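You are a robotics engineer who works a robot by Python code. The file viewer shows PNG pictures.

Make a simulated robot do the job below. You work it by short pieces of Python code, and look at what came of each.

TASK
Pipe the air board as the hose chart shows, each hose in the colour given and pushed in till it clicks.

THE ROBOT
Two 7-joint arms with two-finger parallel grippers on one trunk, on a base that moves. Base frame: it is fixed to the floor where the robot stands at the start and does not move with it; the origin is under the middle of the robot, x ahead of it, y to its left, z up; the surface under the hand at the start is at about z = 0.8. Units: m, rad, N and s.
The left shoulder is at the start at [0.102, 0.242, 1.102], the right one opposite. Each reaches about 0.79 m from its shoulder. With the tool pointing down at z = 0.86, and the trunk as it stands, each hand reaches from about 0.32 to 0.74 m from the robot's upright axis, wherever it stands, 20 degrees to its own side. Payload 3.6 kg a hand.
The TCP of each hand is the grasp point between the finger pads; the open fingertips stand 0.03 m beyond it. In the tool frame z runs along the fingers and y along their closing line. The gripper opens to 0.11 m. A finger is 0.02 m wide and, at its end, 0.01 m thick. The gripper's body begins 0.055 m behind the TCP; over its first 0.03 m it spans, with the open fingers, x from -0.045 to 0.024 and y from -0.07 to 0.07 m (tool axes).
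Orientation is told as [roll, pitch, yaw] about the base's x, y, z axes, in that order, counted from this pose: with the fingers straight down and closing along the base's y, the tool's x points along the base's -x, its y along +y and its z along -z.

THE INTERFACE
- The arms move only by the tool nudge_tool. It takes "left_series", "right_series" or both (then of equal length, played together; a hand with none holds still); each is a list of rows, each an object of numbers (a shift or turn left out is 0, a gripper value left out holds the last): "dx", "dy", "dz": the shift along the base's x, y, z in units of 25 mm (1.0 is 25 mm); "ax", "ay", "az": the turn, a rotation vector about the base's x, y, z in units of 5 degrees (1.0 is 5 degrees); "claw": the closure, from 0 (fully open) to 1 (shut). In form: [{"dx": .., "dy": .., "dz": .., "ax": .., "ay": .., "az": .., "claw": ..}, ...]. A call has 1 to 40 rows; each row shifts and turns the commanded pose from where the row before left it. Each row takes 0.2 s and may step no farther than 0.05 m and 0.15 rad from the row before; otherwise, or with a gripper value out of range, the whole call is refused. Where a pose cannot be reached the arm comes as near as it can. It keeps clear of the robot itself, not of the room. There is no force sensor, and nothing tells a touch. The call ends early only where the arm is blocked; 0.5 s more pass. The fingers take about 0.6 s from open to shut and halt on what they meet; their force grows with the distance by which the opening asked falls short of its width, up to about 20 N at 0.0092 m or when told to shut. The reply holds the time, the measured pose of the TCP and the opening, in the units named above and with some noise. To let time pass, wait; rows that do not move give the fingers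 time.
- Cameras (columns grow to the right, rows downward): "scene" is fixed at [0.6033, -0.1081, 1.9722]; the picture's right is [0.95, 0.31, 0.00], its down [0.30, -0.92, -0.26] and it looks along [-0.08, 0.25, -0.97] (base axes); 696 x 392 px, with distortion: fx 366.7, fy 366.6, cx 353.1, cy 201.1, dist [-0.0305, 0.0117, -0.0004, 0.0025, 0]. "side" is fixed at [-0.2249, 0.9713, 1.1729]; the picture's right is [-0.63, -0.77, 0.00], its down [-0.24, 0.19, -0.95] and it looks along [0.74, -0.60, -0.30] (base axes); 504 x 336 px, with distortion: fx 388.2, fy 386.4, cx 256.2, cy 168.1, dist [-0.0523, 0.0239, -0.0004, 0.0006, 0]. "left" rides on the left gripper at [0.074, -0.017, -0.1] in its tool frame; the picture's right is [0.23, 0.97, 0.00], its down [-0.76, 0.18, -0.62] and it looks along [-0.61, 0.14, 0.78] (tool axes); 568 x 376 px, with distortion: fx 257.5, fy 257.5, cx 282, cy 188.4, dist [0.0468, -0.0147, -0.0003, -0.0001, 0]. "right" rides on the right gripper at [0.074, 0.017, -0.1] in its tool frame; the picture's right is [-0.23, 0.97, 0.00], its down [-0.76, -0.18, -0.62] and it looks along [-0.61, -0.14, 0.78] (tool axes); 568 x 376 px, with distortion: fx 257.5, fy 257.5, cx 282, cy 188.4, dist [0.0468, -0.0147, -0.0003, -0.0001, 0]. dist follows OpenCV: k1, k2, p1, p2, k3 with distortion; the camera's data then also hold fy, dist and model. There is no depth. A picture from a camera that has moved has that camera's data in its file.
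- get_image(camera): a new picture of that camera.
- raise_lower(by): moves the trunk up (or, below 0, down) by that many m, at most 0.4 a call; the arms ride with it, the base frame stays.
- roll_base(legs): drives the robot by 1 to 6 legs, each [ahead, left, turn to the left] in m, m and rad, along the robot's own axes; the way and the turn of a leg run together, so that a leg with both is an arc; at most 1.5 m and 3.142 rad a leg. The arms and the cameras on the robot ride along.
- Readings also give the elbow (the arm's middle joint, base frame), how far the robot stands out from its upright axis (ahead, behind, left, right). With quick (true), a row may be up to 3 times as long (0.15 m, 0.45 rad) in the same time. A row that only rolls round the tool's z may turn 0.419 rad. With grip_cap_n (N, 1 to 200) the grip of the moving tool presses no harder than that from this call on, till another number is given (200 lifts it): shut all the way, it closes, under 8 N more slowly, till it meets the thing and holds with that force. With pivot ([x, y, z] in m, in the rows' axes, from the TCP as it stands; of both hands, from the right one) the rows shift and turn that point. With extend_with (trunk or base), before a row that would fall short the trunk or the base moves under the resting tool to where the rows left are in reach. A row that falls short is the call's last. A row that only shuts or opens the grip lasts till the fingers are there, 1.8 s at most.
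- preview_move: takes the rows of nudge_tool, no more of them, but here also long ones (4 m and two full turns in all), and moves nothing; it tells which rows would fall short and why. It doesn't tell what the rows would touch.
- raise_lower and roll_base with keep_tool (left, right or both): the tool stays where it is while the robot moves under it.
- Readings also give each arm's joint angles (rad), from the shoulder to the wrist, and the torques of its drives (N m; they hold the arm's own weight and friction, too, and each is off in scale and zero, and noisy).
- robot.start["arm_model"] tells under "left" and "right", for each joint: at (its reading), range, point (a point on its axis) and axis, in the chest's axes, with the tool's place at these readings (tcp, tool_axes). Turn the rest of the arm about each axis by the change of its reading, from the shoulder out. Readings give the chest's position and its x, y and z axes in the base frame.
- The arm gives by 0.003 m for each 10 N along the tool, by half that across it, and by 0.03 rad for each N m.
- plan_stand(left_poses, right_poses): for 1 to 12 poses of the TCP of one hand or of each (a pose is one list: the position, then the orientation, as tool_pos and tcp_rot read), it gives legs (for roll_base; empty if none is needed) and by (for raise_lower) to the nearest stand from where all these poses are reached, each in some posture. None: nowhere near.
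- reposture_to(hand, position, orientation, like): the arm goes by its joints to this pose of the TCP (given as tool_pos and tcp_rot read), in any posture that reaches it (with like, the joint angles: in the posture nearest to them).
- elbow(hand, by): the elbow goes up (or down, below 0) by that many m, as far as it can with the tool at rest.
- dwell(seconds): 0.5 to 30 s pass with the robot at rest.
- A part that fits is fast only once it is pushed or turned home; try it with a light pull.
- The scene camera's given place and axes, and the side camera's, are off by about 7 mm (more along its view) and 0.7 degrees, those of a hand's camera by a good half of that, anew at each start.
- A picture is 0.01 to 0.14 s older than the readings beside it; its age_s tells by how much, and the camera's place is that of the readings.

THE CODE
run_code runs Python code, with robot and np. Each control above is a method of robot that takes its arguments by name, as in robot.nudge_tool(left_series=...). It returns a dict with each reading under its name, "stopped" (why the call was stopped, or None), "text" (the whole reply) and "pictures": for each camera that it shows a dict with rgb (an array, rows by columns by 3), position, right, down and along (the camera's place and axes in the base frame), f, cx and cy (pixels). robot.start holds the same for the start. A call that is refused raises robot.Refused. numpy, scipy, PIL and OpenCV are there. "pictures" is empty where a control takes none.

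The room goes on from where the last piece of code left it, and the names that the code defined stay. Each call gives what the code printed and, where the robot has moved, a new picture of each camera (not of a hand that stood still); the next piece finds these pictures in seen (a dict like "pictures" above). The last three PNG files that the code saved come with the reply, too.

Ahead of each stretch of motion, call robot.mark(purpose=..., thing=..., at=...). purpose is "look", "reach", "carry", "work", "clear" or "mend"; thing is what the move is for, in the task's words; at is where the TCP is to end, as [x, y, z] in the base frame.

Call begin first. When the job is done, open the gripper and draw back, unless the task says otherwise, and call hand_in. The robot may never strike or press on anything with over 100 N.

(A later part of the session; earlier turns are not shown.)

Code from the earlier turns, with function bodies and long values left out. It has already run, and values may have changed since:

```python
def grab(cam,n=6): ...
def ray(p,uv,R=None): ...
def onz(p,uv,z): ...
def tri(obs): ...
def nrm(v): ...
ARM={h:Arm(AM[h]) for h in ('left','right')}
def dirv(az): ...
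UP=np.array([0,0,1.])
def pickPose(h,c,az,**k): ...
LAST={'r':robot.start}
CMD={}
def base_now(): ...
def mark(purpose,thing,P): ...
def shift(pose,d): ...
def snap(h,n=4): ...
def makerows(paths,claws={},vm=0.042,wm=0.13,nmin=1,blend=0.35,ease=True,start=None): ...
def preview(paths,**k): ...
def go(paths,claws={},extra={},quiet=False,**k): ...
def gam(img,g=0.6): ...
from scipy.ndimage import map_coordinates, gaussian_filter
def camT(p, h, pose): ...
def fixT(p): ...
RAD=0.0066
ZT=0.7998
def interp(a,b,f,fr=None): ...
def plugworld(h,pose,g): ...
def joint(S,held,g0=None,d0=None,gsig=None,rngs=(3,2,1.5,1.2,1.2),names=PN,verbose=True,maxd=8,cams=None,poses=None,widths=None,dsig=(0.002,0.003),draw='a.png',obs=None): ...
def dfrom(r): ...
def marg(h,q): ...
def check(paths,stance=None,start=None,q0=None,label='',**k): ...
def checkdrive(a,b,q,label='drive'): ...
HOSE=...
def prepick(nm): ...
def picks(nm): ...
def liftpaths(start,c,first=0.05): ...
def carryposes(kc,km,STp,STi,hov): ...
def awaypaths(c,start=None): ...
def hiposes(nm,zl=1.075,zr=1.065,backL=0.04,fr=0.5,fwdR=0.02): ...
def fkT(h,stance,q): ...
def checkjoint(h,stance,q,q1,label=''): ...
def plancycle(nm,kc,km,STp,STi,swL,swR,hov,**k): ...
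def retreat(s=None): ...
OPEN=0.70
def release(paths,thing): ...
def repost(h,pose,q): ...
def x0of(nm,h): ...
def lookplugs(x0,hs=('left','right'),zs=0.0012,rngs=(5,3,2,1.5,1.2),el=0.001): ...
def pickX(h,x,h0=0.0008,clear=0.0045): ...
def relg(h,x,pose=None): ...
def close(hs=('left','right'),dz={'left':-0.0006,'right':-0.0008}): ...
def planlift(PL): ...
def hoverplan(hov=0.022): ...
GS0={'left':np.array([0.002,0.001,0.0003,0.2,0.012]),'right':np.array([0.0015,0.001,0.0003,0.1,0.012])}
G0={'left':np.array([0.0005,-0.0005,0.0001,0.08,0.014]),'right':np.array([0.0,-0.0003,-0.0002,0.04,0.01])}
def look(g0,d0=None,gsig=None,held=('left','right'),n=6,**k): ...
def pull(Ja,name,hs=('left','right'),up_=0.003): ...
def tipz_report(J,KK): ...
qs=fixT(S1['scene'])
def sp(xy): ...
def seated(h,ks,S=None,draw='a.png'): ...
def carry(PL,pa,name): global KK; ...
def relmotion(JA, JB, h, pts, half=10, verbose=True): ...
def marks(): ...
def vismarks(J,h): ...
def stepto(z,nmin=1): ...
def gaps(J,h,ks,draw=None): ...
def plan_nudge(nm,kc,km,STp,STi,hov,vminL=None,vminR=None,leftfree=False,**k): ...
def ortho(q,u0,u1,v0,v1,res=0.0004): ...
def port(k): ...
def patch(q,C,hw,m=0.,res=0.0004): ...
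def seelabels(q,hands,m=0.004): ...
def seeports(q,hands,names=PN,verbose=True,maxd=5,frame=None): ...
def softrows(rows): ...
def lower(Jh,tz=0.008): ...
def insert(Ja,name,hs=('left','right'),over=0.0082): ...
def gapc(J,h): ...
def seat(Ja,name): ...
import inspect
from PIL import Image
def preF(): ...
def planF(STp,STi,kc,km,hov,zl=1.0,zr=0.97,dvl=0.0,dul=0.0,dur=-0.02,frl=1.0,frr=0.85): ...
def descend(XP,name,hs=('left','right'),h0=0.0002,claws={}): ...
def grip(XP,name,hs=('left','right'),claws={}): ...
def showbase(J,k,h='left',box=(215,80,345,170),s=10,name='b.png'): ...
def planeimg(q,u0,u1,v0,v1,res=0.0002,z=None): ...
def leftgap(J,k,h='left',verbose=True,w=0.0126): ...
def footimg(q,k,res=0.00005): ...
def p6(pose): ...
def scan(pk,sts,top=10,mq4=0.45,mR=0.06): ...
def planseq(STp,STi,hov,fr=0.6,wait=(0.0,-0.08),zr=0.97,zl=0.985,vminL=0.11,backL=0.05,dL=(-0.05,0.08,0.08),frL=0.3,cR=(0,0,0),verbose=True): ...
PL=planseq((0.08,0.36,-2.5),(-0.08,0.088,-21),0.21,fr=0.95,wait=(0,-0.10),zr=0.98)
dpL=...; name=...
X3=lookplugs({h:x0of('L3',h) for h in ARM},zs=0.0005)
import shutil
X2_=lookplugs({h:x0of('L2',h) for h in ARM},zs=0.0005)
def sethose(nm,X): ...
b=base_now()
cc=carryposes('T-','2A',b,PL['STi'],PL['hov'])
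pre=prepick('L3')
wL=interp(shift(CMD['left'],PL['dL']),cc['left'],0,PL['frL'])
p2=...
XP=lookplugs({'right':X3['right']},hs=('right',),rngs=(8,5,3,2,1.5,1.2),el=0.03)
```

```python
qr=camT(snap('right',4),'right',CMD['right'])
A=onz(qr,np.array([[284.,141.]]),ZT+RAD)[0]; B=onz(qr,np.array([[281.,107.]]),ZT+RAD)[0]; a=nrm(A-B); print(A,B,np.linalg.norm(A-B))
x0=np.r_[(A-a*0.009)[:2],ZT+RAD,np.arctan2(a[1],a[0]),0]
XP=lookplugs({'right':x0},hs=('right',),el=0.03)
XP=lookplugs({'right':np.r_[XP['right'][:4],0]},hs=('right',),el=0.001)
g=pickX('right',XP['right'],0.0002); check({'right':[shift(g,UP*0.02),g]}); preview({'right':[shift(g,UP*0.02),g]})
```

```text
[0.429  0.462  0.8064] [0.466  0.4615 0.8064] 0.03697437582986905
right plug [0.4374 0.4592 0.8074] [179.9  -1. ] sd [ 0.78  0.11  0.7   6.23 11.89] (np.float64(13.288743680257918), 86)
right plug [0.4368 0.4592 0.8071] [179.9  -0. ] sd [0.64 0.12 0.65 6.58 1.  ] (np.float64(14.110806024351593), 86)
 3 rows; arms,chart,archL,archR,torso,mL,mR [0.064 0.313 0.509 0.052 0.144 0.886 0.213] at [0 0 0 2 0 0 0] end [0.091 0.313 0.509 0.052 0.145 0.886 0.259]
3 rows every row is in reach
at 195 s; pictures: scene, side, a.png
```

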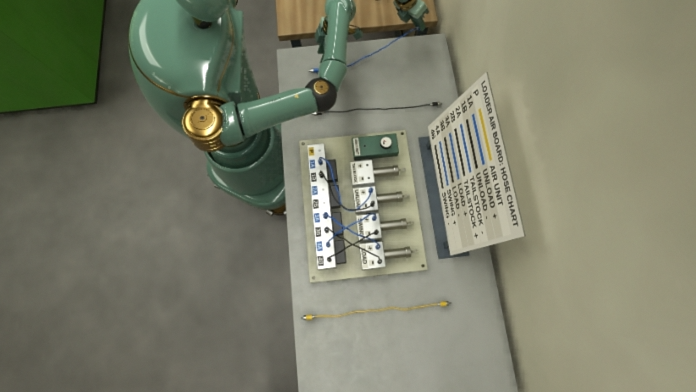

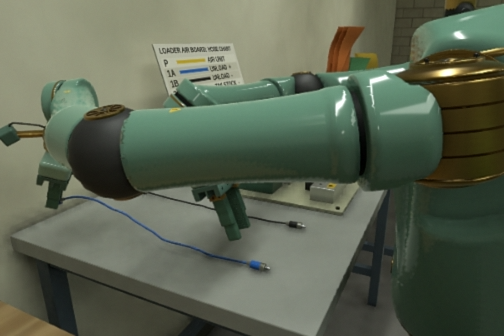

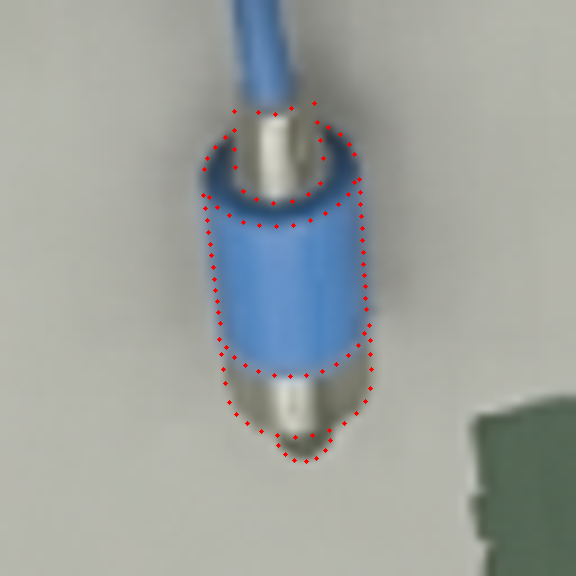

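```python
XP2,ok=grip(XP,name,hs=('right',))
b=base_now(); cc=carryposes('T-','2A',b,PL['STi'],PL['hov']); pa=liftpaths(CMD,cc); pa['left']=[interp(CMD['left'],cc['left'],0.15),interp(CMD['left'],cc['left'],0.6),cc['left']]
q=check(pa,label='lift'); checkdrive(b,PL['STi'],q); preview(pa)
rows,poses=makerows(pa)
for j in range(0,len(rows['left']),2):
    pl_,al_=plugworld('left',poses['left'][j],G0['left'])[:2]; pr_,ar_=plugworld('right',poses['right'][j],G0['right'])[:2]
    ch=pl_-pr_; print(j,pl_.round(3),pr_.round(3),'chord',np.linalg.norm(ch).round(3),'angles',np.degrees([np.arccos(al_@nrm(ch)),np.arccos(-ar_@nrm(ch))]).round(0),al_.round(2),ar_.round(2))
```

```text
t 196.6 base [ 0.081  0.362 -2.713] chest [0.0013, 0.3911, 1.1078]
  left [0.824  0.5449 0.9081]  rd-cmd [-0.  -0.9 -1.2] cam-cmd [-0.9 -0.3 -0.7] rot [ 0.22 -0.11 -0.15] w 0.0128 q [ 1.65  0.48 -1.36  1.1   1.54 -1.45 -1.39]
  right [0.4623 0.4594 0.8344]  rd-cmd [1.3 0.3 2.1] cam-cmd [-0.2  0.2  0.6] rot [-0.24  0.25 -0.12] w 0.0332 q [ 1.53 -0.16 -1.56  1.35  2.29 -1.96 -1.03]
right plug [0.436  0.4593 0.8054] [179.9  -0. ] sd [0.68 0.16 0.5  6.51 1.  ] (np.float64(10.254372628412487), 63)
  in-hand a,n,y [ 1.35 -0.91 -0.09] [-0. -0.]
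t 197.3 base [ 0.081  0.362 -2.713] chest [0.0012, 0.391, 1.1078]
  left [0.8239 0.545  0.908 ]  rd-cmd [-0.1 -0.9 -1.3] cam-cmd [-1.  -0.3 -0.8] rot [ 0.22 -0.1  -0.15] w 0.0128 q [ 1.65  0.48 -1.36  1.1   1.54 -1.45 -1.4 ]
  right [0.4623 0.4597 0.834 ]  rd-cmd [1.3 0.5 2.5] cam-cmd [ 0.5  1.5 -0.8] rot [-0.29 -0.15 -0.06] w 0.0129 q [ 1.53 -0.16 -1.56  1.35  2.28 -1.96 -1.03]
lift 15 rows; arms,chart,archL,archR,torso,mL,mR [0.087 0.313 0.511 0.055 0.043 0.457 0.257] at [ 1  0 14  0 13 14  1] end [0.101 0.353 0.511 0.06  0.044 0.457 0.438]
drive [0.101 0.16  0.057 0.043 0.044 0.457 0.438]
15 rows every row is in reach
0 [0.844 0.548 0.883] [0.439 0.46  0.82 ] chord 0.418 angles [35. 16.] [ 0.82  0.43 -0.38] [-1.   -0.01  0.04]
2 [0.825 0.542 0.91 ] [0.455 0.459 0.872] chord 0.381 angles [44. 11.] [ 0.69  0.47 -0.54] [-1.   -0.03 -0.07]
4 [0.809 0.537 0.935] [0.48  0.455 0.914] chord 0.339 angles [52. 18.] [ 0.56  0.47 -0.68] [-0.95 -0.06 -0.32]
6 [0.793 0.53  0.96 ] [0.505 0.452 0.954] chord 0.298 angles [59. 33.] [ 0.43  0.43 -0.79] [-0.83 -0.08 -0.55]
8 [0.779 0.524 0.985] [0.532 0.448 0.988] chord 0.258 angles [66. 49.] [ 0.3   0.36 -0.89] [-0.67 -0.08 -0.74]
10 [0.765 0.518 1.009] [0.561 0.445 1.012] chord 0.218 angles [74. 64.] [ 0.18  0.26 -0.95] [-0.46 -0.07 -0.88]
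12 [0.753 0.512 1.033] [0.589 0.441 1.035] chord 0.179 angles [82. 78.] [ 0.07  0.15 -0.99] [-0.22 -0.05 -0.97]
14 [0.744 0.508 1.052] [0.609 0.438 1.053] chord 0.152 angles [88. 88.] [-0.    0.05 -1.  ] [-0.03 -0.02 -1.  ]
at 197 s; pictures: scene, right, side, a.png
```

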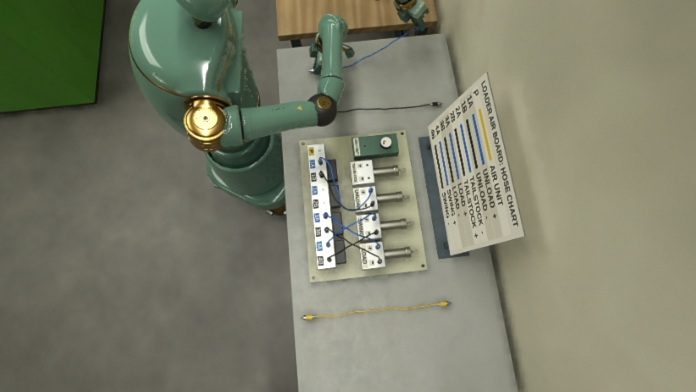

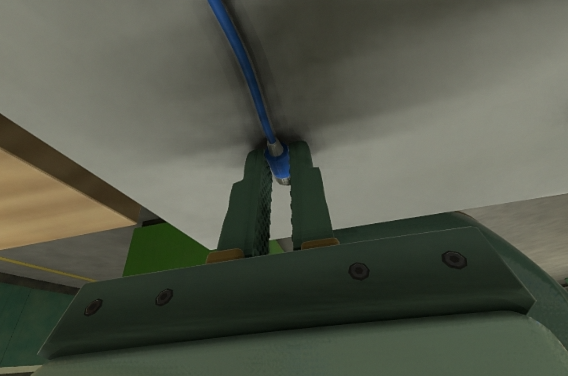

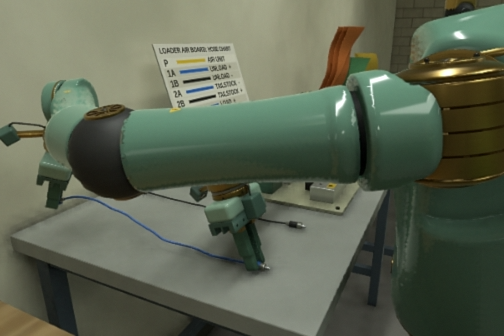

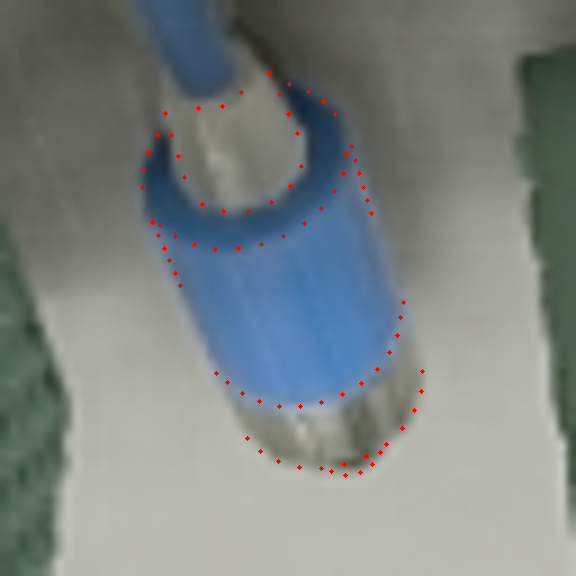

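```python
Jh=carry(PL,pa,name)
```

```text
t 200.7 base [ 0.081  0.362 -2.713] chest [-0.0003, 0.3903, 1.1069]
  left [0.7371 0.5281 1.0836]  rd-cmd [ 0.2 -0.9 -2.1] cam-cmd [ 2.3 -0.2 -0.6] rot [-0.08  0.3   0.04] w 0.0128 q [ 1.82  0.74 -1.19  1.27  2.41 -1.58 -0.18]
  right [0.5851 0.4314 1.0773]  rd-cmd [0.7 1.3 0.2] cam-cmd [ 1.3 -0.1 -1.5] rot [0.12 0.01 0.06] w 0.0 q [ 1.87  0.11 -1.49  2.06  1.08 -1.94 -0.97]
Traceback (most recent call last):
  File "code133", line 1, in <module>
    Jh=carry(PL,pa,name)
  File "code67", line 7, in carry
    assert not r['stopped'] and min(r[h+'_grip_width'] for h in ARM)>0.011
           ^^^^^^^^^^^^^^^^^^^^^^^^^^^^^^^^^^^^^^^^^^^^^^^^^^^^^^^^^^^^^^^
AssertionError
at 201 s; pictures: scene, right, left, side
```

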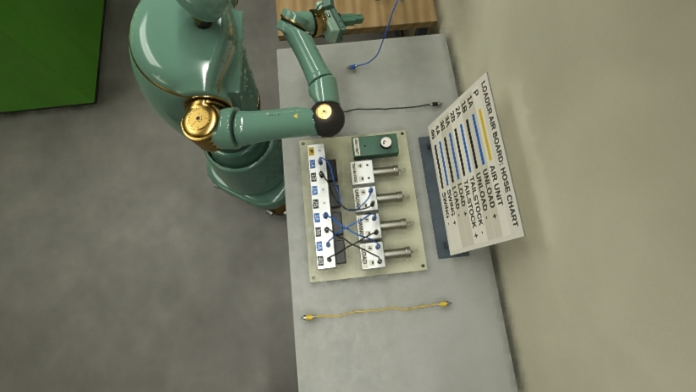

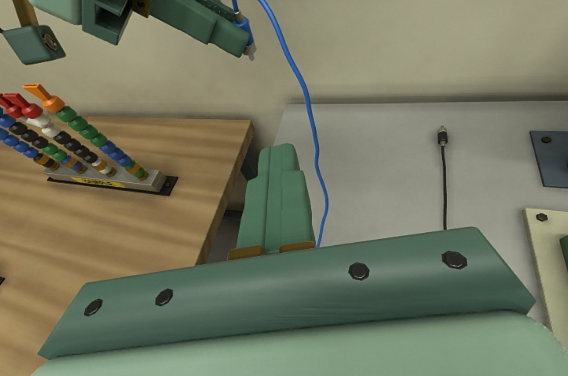

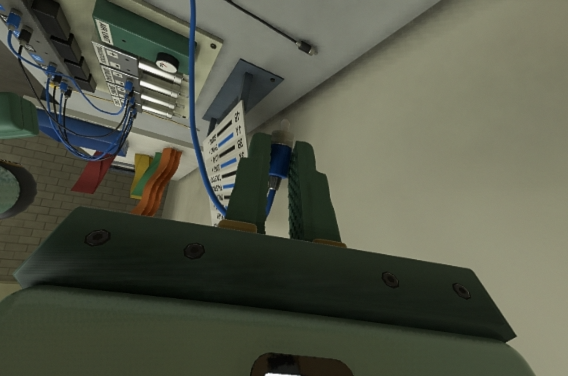

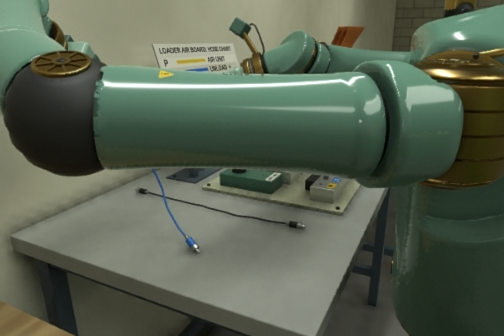

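```python
S={c:snap(c,6) for c in ARM}
J=joint(S,['left'],g0={'left':G0['left']},d0=dfrom(LAST['r']),gsig={'left':GS0['left']},rngs=(4,3,2,1.5,1.2,1.2),names=[]); print(G0,GS0)
ps=grab('scene',6); pd_=grab('side',6)
Image.fromarray(np.clip(pd_['rgb'],0,255).astype(np.uint8)[160:280,120:260]).resize((1120,960),Image.LANCZOS).save('b.png')
Image.fromarray(np.clip(S['right']['rgb'],0,255).astype(np.uint8)[0:100,180:320]).resize((1120,800),Image.LANCZOS).save('c.png')
print(np.round(qs['position'],3))
```

```text
left tip [0.7442 0.5065 1.042 ] sd [1.57 1.52 1.48] axis [-0.001  0.018 -1.   ] | g a,n,y [ 0.67 -0.85  0.08] pitch,yaw [0.9 0.6] sd [0.2  0.67 0.16] [0.5 0.4]
  left d [-0.1 -0.6 -1.  -0.1  6.  -1.5] ports [] rms 
  right d [ 2.5  0.6 -1.2  2.7  0.1  0.4] ports [] rms 
  edges {('left', 'left'): 45, ('right', 'left'): 68} cost 10.2
{'left': array([ 0.0015, -0.0005,  0.0001,  0.05  ,  0.014 ]), 'right': array([ 0.    , -0.0003, -0.0002,  0.04  ,  0.01  ])} {'left': array([0.002 , 0.001 , 0.0003, 0.2   , 0.012 ]), 'right': array([0.0015, 0.001 , 0.0003, 0.1   , 0.012 ])}
[ 0.503 -0.351  1.967]
at 202 s; pictures: a.png, b.png, c.png
```

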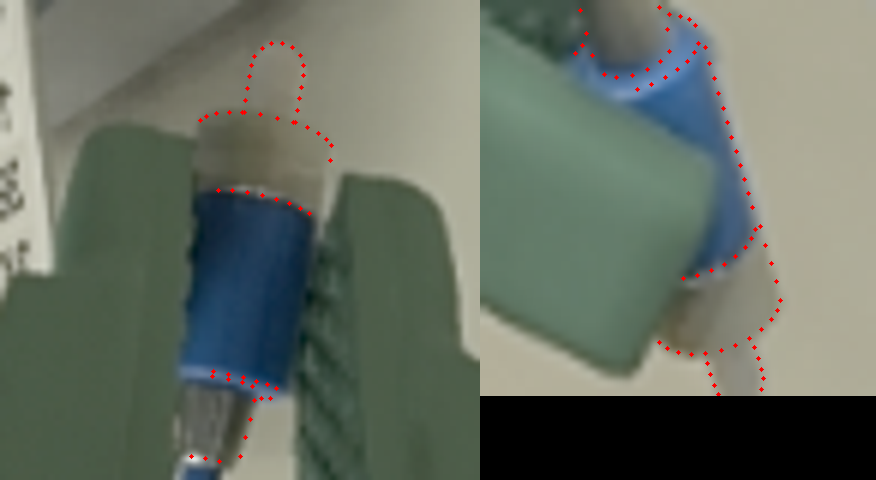

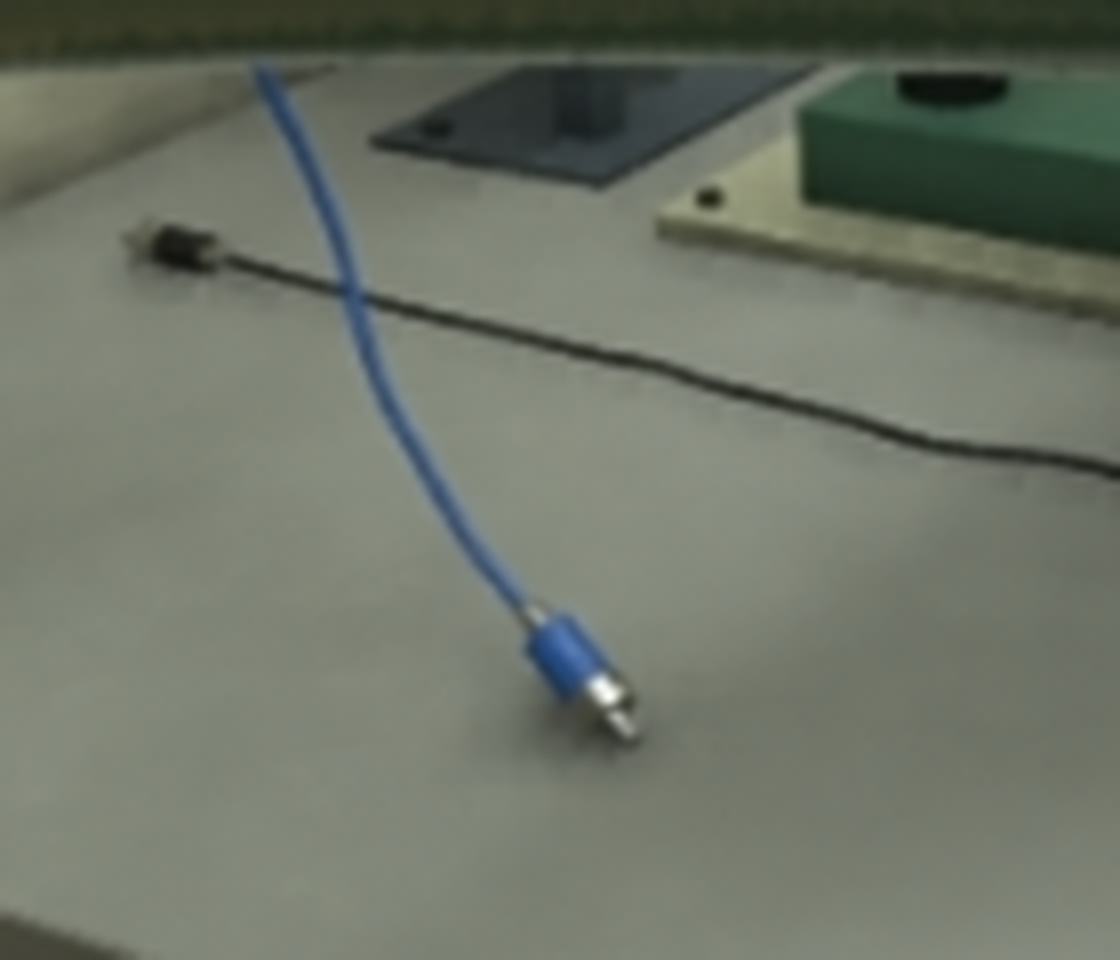

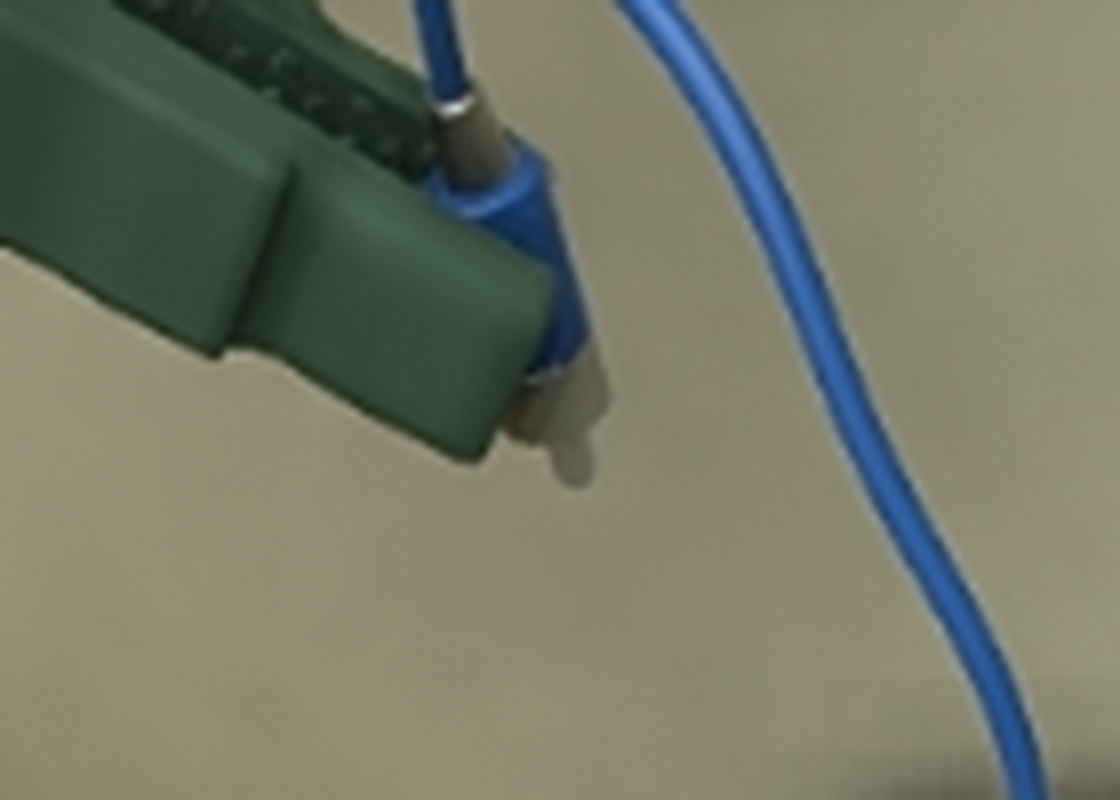

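```python
print(onz(qs,np.array([[349.,69.]]),0.805)[0])
tR=(np.array([0.49,0.42,0.945]),pickPose('right',(0.47,0.45),184)[1])
pm={'left':[interp(CMD['left'],wL,0.5,0.6),wL],'right':[interp(CMD['right'],tR,0.55,0.5),tR]}
pm['left'][0]=shift(pm['left'][0],(0.02,0.0,0.0))
check(pm); preview(pm)
```

```text
[0.5754 0.4509 0.805 ]
 15 rows; arms,chart,archL,archR,torso,mL,mR [0.099 0.31  0.508 0.063 0.044 0.47  0.23 ] at [14 14 14  0  0  0 14] end [0.099 0.31  0.508 0.074 0.157 0.877 0.23 ]
15 rows every row is in reach
at 202 s; pictures: scene, side
```

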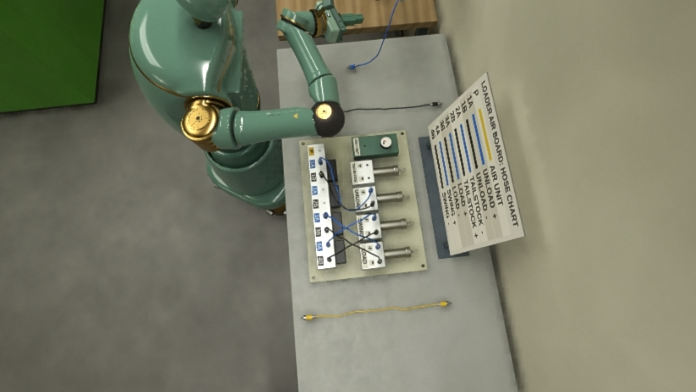

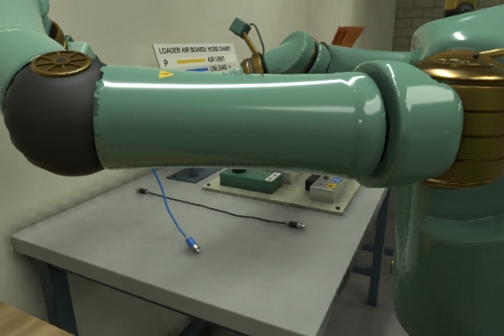

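```python
mark('mend',name,tR[0]); r=go(pm,claws={'right':OPEN})
```

```text
t 205.2 base [ 0.081  0.362 -2.713] chest [0.0011, 0.3919, 1.1069]
  left [0.8235 0.5446 0.9063]  rd-cmd [-0.6 -1.2 -3. ] cam-cmd [-1.3 -1.  -1.6] rot [ 0.12  0.06 -0.06] w 0.0128 q [ 1.64  0.48 -1.35  1.09  1.54 -1.45 -1.4 ]
  right [0.4901 0.4216 0.9454]  rd-cmd [0.1 1.6 0.4] cam-cmd [ 0.9  2.1 -0.9] rot [-0.08  0.04 -0.22] w 0.0331 q [ 1.82 -0.06 -1.52  1.41  2.63 -2.09 -1.05]
at 205 s; pictures: scene, right, left, side
```

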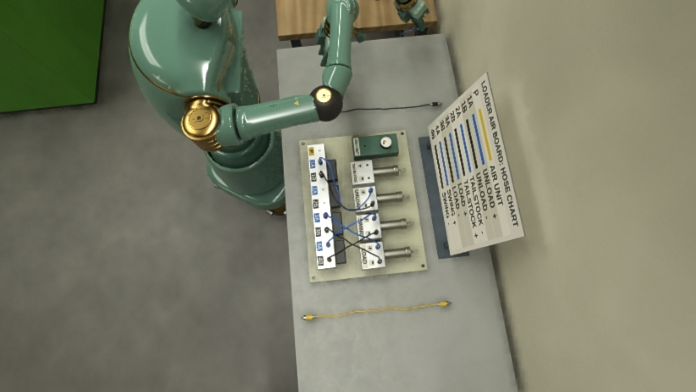

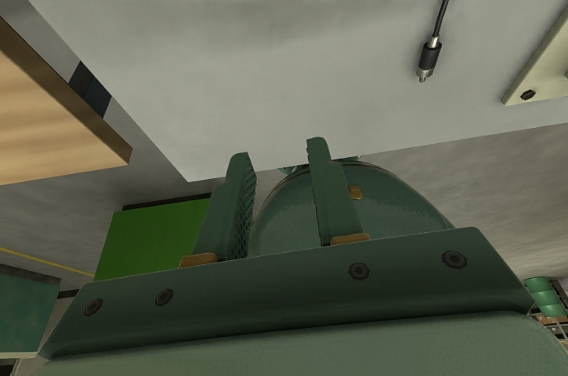

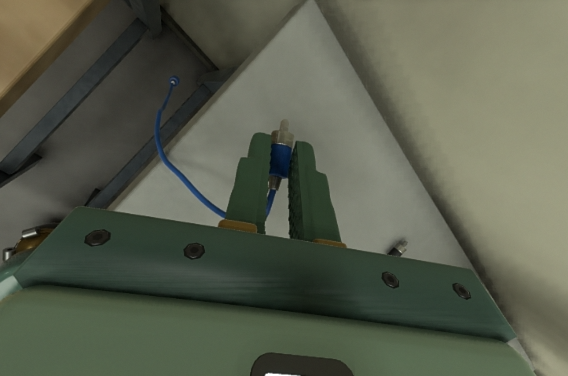

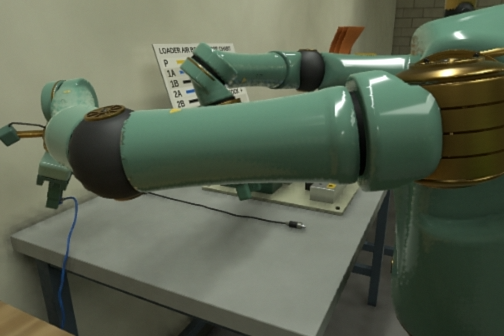

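```python
S={c:snap(c,6) for c in ARM}; ql=camT(S['left'],'left',CMD['left']); pd_=grab('side',6)
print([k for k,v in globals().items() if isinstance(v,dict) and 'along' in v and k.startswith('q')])
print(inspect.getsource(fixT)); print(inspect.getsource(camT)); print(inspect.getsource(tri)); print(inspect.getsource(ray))
Image.fromarray(gam(np.clip(pd_['rgb'],0,255).astype(np.uint8)[170:336,0:140],0.7)).resize((980,1162),Image.LANCZOS).save('b.png')
Image.fromarray(gam(np.clip(S['left']['rgb'],0,255).astype(np.uint8)[40:250,110:330],0.7)).resize((1100,1050),Image.LANCZOS).save('c.png')
print(ql['position'])
```

```text
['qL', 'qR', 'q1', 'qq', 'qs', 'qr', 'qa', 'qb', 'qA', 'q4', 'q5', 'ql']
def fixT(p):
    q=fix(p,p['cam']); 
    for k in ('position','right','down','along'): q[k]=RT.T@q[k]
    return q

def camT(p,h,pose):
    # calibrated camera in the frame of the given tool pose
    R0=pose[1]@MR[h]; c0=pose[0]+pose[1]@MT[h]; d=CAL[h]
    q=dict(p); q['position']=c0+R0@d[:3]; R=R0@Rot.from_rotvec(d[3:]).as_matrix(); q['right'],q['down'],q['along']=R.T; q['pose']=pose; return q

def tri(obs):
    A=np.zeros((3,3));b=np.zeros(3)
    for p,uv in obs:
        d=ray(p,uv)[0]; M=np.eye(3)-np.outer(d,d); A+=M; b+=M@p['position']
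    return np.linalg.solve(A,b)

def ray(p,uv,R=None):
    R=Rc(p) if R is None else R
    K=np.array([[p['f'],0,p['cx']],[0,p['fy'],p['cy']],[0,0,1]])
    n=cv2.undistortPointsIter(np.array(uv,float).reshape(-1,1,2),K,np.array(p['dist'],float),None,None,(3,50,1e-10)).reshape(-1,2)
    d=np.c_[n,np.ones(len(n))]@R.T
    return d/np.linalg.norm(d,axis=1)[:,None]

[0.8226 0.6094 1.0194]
at 209 s; pictures: b.png, c.png
```

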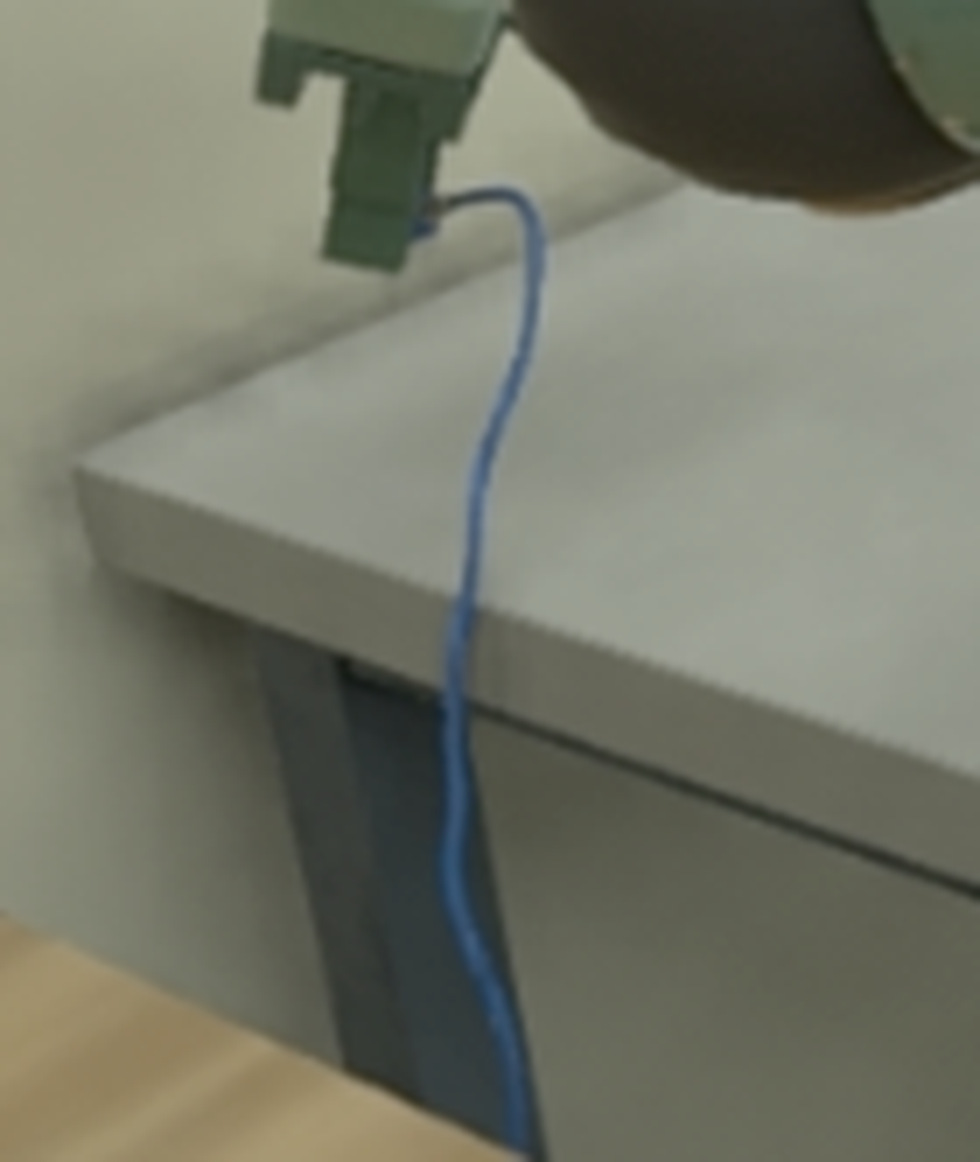

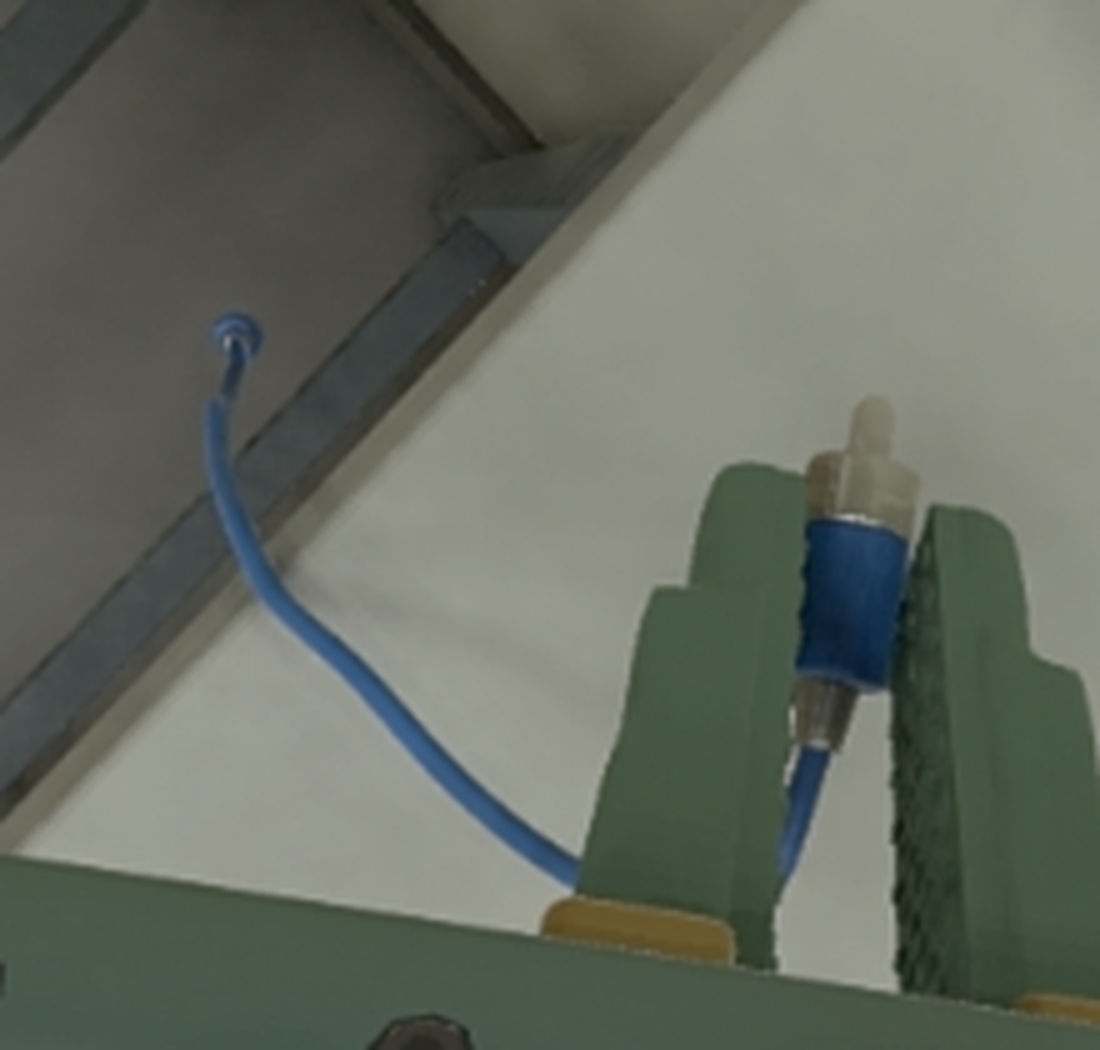

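```python
qr=camT(S['right'],'right',CMD['right'])
print('wood corner',[onz(qr,np.array([[133.,148.]]),z)[0].round(3) for z in (0.8,0.85,0.75)],'grey corner',onz(qr,np.array([[189.,182.]]),0.8)[0].round(3), 'scene',onz(qs,np.array([[278.,36.]]),0.8)[0].round(3))
L0=CMD['left']; Lc=(np.array([0.70,0.52,1.29]),cc['left'][1]); Rw=(np.array([0.51,0.43,1.05]),cc['right'][1])
pm={'left':[(np.array([0.805,0.635,0.975]),L0[1]),(np.array([0.78,0.64,1.29]),interp(L0,Lc,0,0.2)[1]),Lc],'right':[interp(CMD['right'],Rw,0.25),interp(CMD['right'],Rw,0.7),Rw]}
q=check(pm,vm=0.035); print(q); preview(pm,vm=0.035)
```

```text
wood corner [array([0.394, 0.595, 0.8  ]), array([0.443, 0.551, 0.85 ]), array([0.345, 0.639, 0.75 ])] grey corner [0.313 0.567 0.8  ] scene [0.324 0.626 0.8  ]
row 11 left no ik
row 12 left no ik
row 13 left no ik
row 14 left no ik
row 15 left no ik
row 16 left no ik
row 17 left no ik
row 18 left no ik
row 19 left no ik
row 20 left no ik
row 21 left no ik
 22 rows; arms,chart,archL,archR,torso,mL,mR [ 0.11   0.324  0.52   0.075 -0.027  0.351  0.246] at [ 0  0  0  0 21 10 21] end [ 0.122  0.447  0.537  0.113 -0.027  0.351  0.246]
{'left': array([ 2.2662,  0.3234, -1.248 ,  0.3864,  2.1656, -2.1895, -1.3696]), 'right': array([ 2.0301,  0.0199, -1.6558,  2.2674,  1.3056, -2.1939, -0.5022])}
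22 rows left hand would fall short: row 12, 13, 14 (row 12: the arm is stretched; short by 0.023 m and 0.07 rad; another posture of the arm reaches the last pose; with extend_with the robot looks for a place from which the rows are in reach)
at 209 s; pictures: scene, side
```

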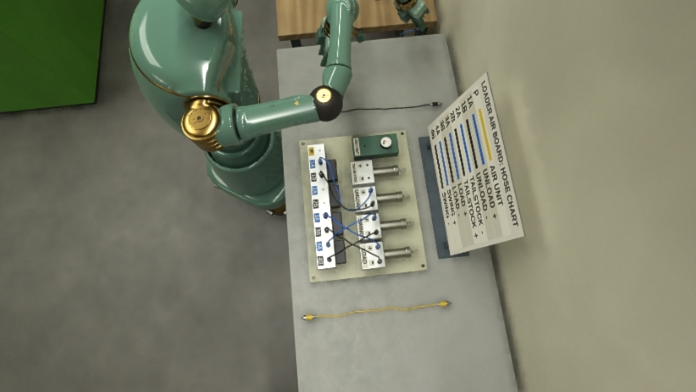

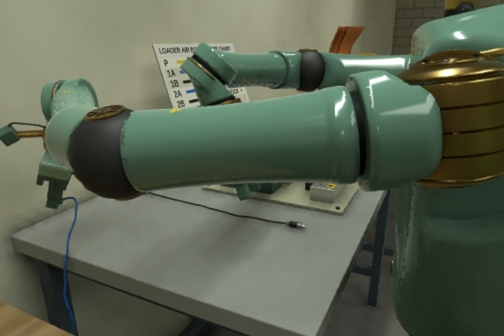

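```python
for Lc_,fr_,Rw_ in [((0.68,0.52,1.24),1.0,(0.555,0.43,1.0)),((0.70,0.50,1.24),0.6,(0.555,0.43,1.0)),((0.72,0.48,1.24),0.3,(0.555,0.42,1.0)),((0.74,0.48,1.25),0.0,(0.555,0.42,1.0))]:
    Lc=(np.array(Lc_),interp(L0,cc['left'],0,fr_)[1]); Rw=(np.array(Rw_),cc['right'][1])
    pm={'left':[(np.array([0.79,0.635,0.975]),L0[1]),(np.array([0.70,0.64,1.26]),interp(L0,Lc,0,0.15)[1]),Lc],'right':[interp(CMD['right'],Rw,0.25),interp(CMD['right'],Rw,0.7),Rw]}
    q=check(pm,vm=0.035); print(q['left'].round(2),q['right'].round(2),plugworld('left',Lc,G0['left']))
```

```text
22 rows; arms,chart,archL,archR,torso,mL,mR [0.11  0.324 0.519 0.041 0.026 0.071 0.288] at [ 0  0  0 21 19 17  0] end [0.183 0.389 0.52  0.041 0.026 0.113 0.358]
[ 2.31  0.73 -1.48  1.25  2.75 -1.69 -0.01] [ 1.8   0.09 -1.7   2.15  0.97 -2.04 -0.74] (array([0.6874, 0.4989, 1.2062]), array([-0.0026,  0.0518, -0.9987]))
 18 rows; arms,chart,archL,archR,torso,mL,mR [0.11  0.324 0.513 0.041 0.025 0.177 0.288] at [ 0  0 17 17 16 17  0] end [0.177 0.365 0.513 0.041 0.026 0.177 0.358]
[ 2.34  0.49 -1.47  1.01  2.68 -2.02 -0.36] [ 1.8   0.09 -1.7   2.15  0.97 -2.04 -0.74] (array([0.7112, 0.4905, 1.2022]), array([ 0.339 ,  0.3818, -0.8598]))
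 17 rows; arms,chart,archL,archR,torso,mL,mR [0.11  0.324 0.509 0.033 0.025 0.361 0.287] at [ 0  0 16 16 15 16  0] end [0.175 0.341 0.509 0.033 0.025 0.361 0.328]
[ 2.33  0.33 -1.43  0.9   2.5  -2.14 -0.68] [ 1.79  0.12 -1.7   2.19  0.96 -2.04 -0.75] (array([0.7371, 0.4781, 1.2033]), array([ 0.6159,  0.4765, -0.6274]))
 17 rows; arms,chart,archL,archR,torso,mL,mR [0.11  0.323 0.519 0.033 0.025 0.521 0.288] at [ 0 16  0 16 15 12  0] end [0.168 0.323 0.519 0.033 0.025 0.628 0.328]
[ 2.32  0.26 -1.36  0.89  2.23 -2.17 -1.05] [ 1.79  0.12 -1.7   2.19  0.96 -2.04 -0.75] (array([0.7642, 0.4829, 1.2177]), array([ 0.8446,  0.415 , -0.3383]))
at 209 s; pictures: none, as the robot has not moved
```

```python
Lc=(np.array([0.70,0.50,1.27]),interp(L0,cc['left'],0,0.1)[1]); Rw=(np.array([0.555,0.45,1.01]),cc['right'][1])
pm={'left':[(np.array([0.79,0.635,0.975]),L0[1]),(np.array([0.70,0.64,1.27]),interp(L0,Lc,0,0.15)[1]),Lc],'right':[interp(CMD['right'],Rw,0.25),interp(CMD['right'],Rw,0.7),Rw]}
q=check(pm,vm=0.03); print(q['left'].round(2),q['right'].round(2)); preview(pm,vm=0.03)
for g_ in [(0.625,0.465,0.955),(0.66,0.44,0.955),(0.60,0.5,0.955)]:
    check({'right':[(np.array(g_),Rw[1])]},start={'left':Lc,'right':Rw},q0=q)
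rows,poses=makerows(pm,vm=0.03); print(np.array([p[0] for p in poses['left']]).round(3))
```

```text
19 rows; arms,chart,archL,archR,torso,mL,mR [0.108 0.322 0.517 0.062 0.026 0.401 0.279] at [ 0  0  0 18 18 18  0] end [0.153 0.37  0.532 0.062 0.026 0.401 0.418]
[ 2.4   0.37 -1.42  1.02  2.46 -2.24 -0.82] [ 1.84  0.02 -1.69  2.1   1.02 -2.03 -0.73]
19 rows every row is in reach
 4 rows; arms,chart,archL,archR,torso,mL,mR [0.159 0.37  0.532 0.052 0.039 0.401 0.403] at [0 0 0 3 0 0 3] end [0.197 0.37  0.532 0.052 0.104 0.401 0.403]
 4 rows; arms,chart,archL,archR,torso,mL,mR [0.165 0.37  0.532 0.039 0.044 0.401 0.443] at [0 0 0 3 0 0 0] end [0.192 0.37  0.532 0.039 0.134 0.401 0.483]
 4 rows; arms,chart,archL,archR,torso,mL,mR [0.152 0.37  0.532 0.063 0.036 0.401 0.285] at [0 0 0 0 0 0 3] end [0.16  0.37  0.532 0.075 0.086 0.401 0.285]
[[0.82  0.557 0.918]
 [0.811 0.58  0.934]
 [0.802 0.603 0.951]
 [0.793 0.62  0.973]
 [0.784 0.629 0.999]
 [0.775 0.633 1.027]
 [0.766 0.636 1.055]
 [0.757 0.637 1.083]
 [0.749 0.637 1.111]
 [0.74  0.638 1.139]
 [0.731 0.638 1.167]
 [0.723 0.638 1.195]
 [0.714 0.634 1.223]
 [0.706 0.624 1.25 ]
 [0.701 0.603 1.268]
 [0.7   0.574 1.27 ]
 [0.7   0.544 1.27 ]
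 [0.7   0.515 1.27 ]
 [0.7   0.5   1.27 ]]
at 209 s; pictures: scene, side
```

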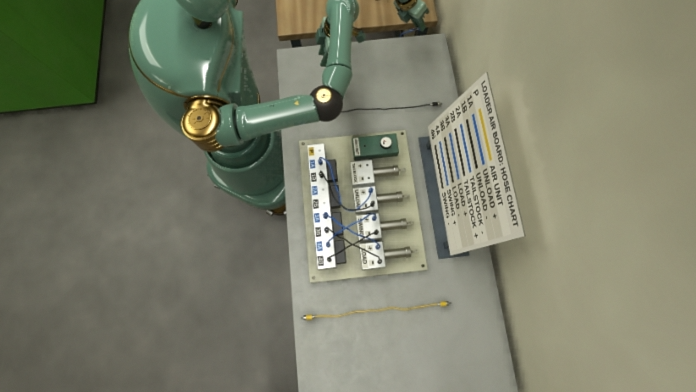

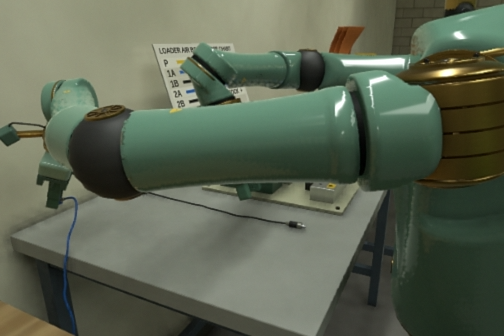

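```python
mark('mend',name,Lc[0]); r=go(pm,vm=0.03)
```

```text
t 213.0 base [ 0.081  0.362 -2.713] chest [0.0002, 0.3911, 1.1071]
  left [0.7009 0.499  1.2703]  rd-cmd [ 0.9 -1.   0.3] cam-cmd [ 0.7 -1.1  1.4] rot [-0.14 -0.22 -0.1 ] w 0.0128 q [ 2.38  0.38 -1.4   1.03  2.44 -2.25 -0.82]
  right [0.5555 0.4499 1.0112]  rd-cmd [ 0.5 -0.1  1.2] cam-cmd [ 0.3  0.3 -0.3] rot [0.3  0.16 0.11] w 0.0331 q [ 1.82  0.02 -1.67  2.08  1.   -2.03 -0.76]
at 213 s; pictures: scene, right, left, side
```

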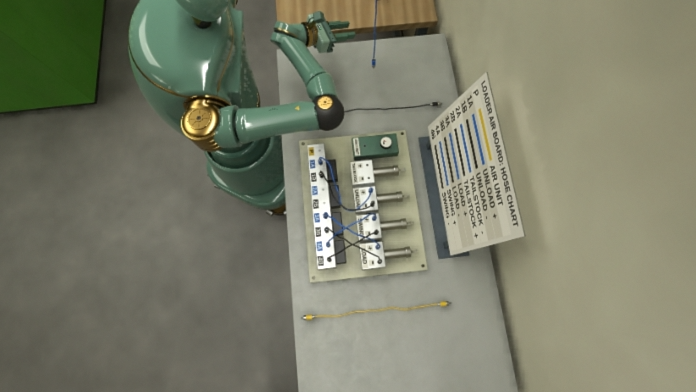

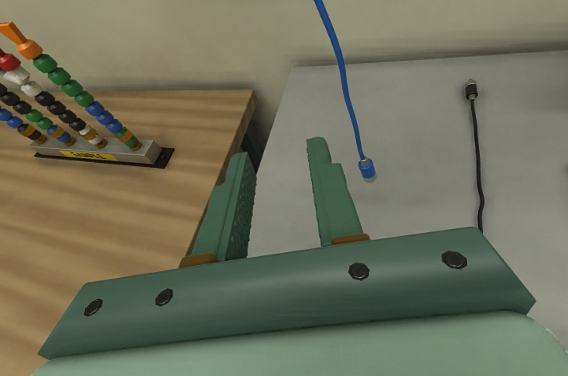

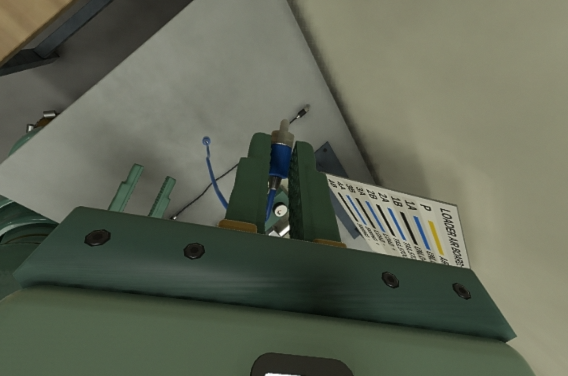

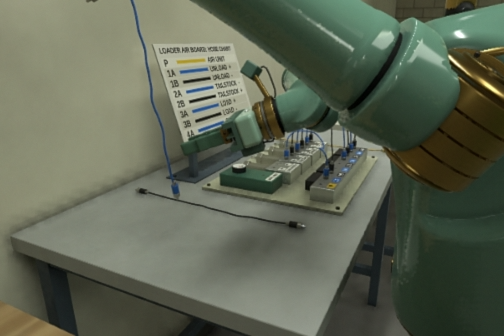

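```python
def bluepos(p,box):
    im=p['rgb'].astype(float); x0,y0,x1,y1=box; c=im[y0:y1,x0:x1]; m=np.clip(c[...,2]-c[...,0]-30,0,None); m=gaussian_filter(m,2.5); i,j=np.unravel_index(m.argmax(),m.shape)
    w=np.clip(m-0.7*m.max(),0,None); Y,X=np.indices(m.shape); w*=(np.hypot(Y-i,X-j)<10); return np.array([(w*X).sum()/w.sum()+x0,(w*Y).sum()/w.sum()+y0])
for i in range(8):
    r_=robot.get_image(camera='right'); p=r_['pictures']['right']; print(r_.get('t'),bluepos(p,(250,100,450,240)).round(1))
```

```text
None [297.9 110.4]
None [298.  112.6]
None [306.3 166.2]
None [306.  166.8]
None [305.9 167.2]
None [306.  167.7]
None [305.7 167.7]
None [305.4 167.5]
at 218 s; pictures: none, as the robot has not moved
```

```python
for i in range(4):
    r_=robot.get_image(camera='right'); p=r_['pictures']['right']; print(bluepos(p,(250,140,450,240)).round(2))
S={c:snap(c,4) for c in ['left','right']}; pd_=grab('side',6); pd_['cam']='side'; ps=grab('scene',6); ps['cam']='scene'
Image.fromarray(np.clip(S['right']['rgb'],0,255).astype(np.uint8)[110:230,230:370]).resize((1120,960),Image.LANCZOS).save('a.png')
Image.fromarray(np.clip(pd_['rgb'],0,255).astype(np.uint8)[120:240,110:250]).resize((1120,960),Image.LANCZOS).save('b.png')
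Image.fromarray(np.clip(S['left']['rgb'],0,255).astype(np.uint8)[100:220,100:240]).resize((1120,960),Image.LANCZOS).save('c.png')
```

```text
[305.26 167.57]
[305.28 167.56]
[305.3  167.63]
[305.27 167.57]
at 218 s; pictures: a.png, b.png, c.png
```

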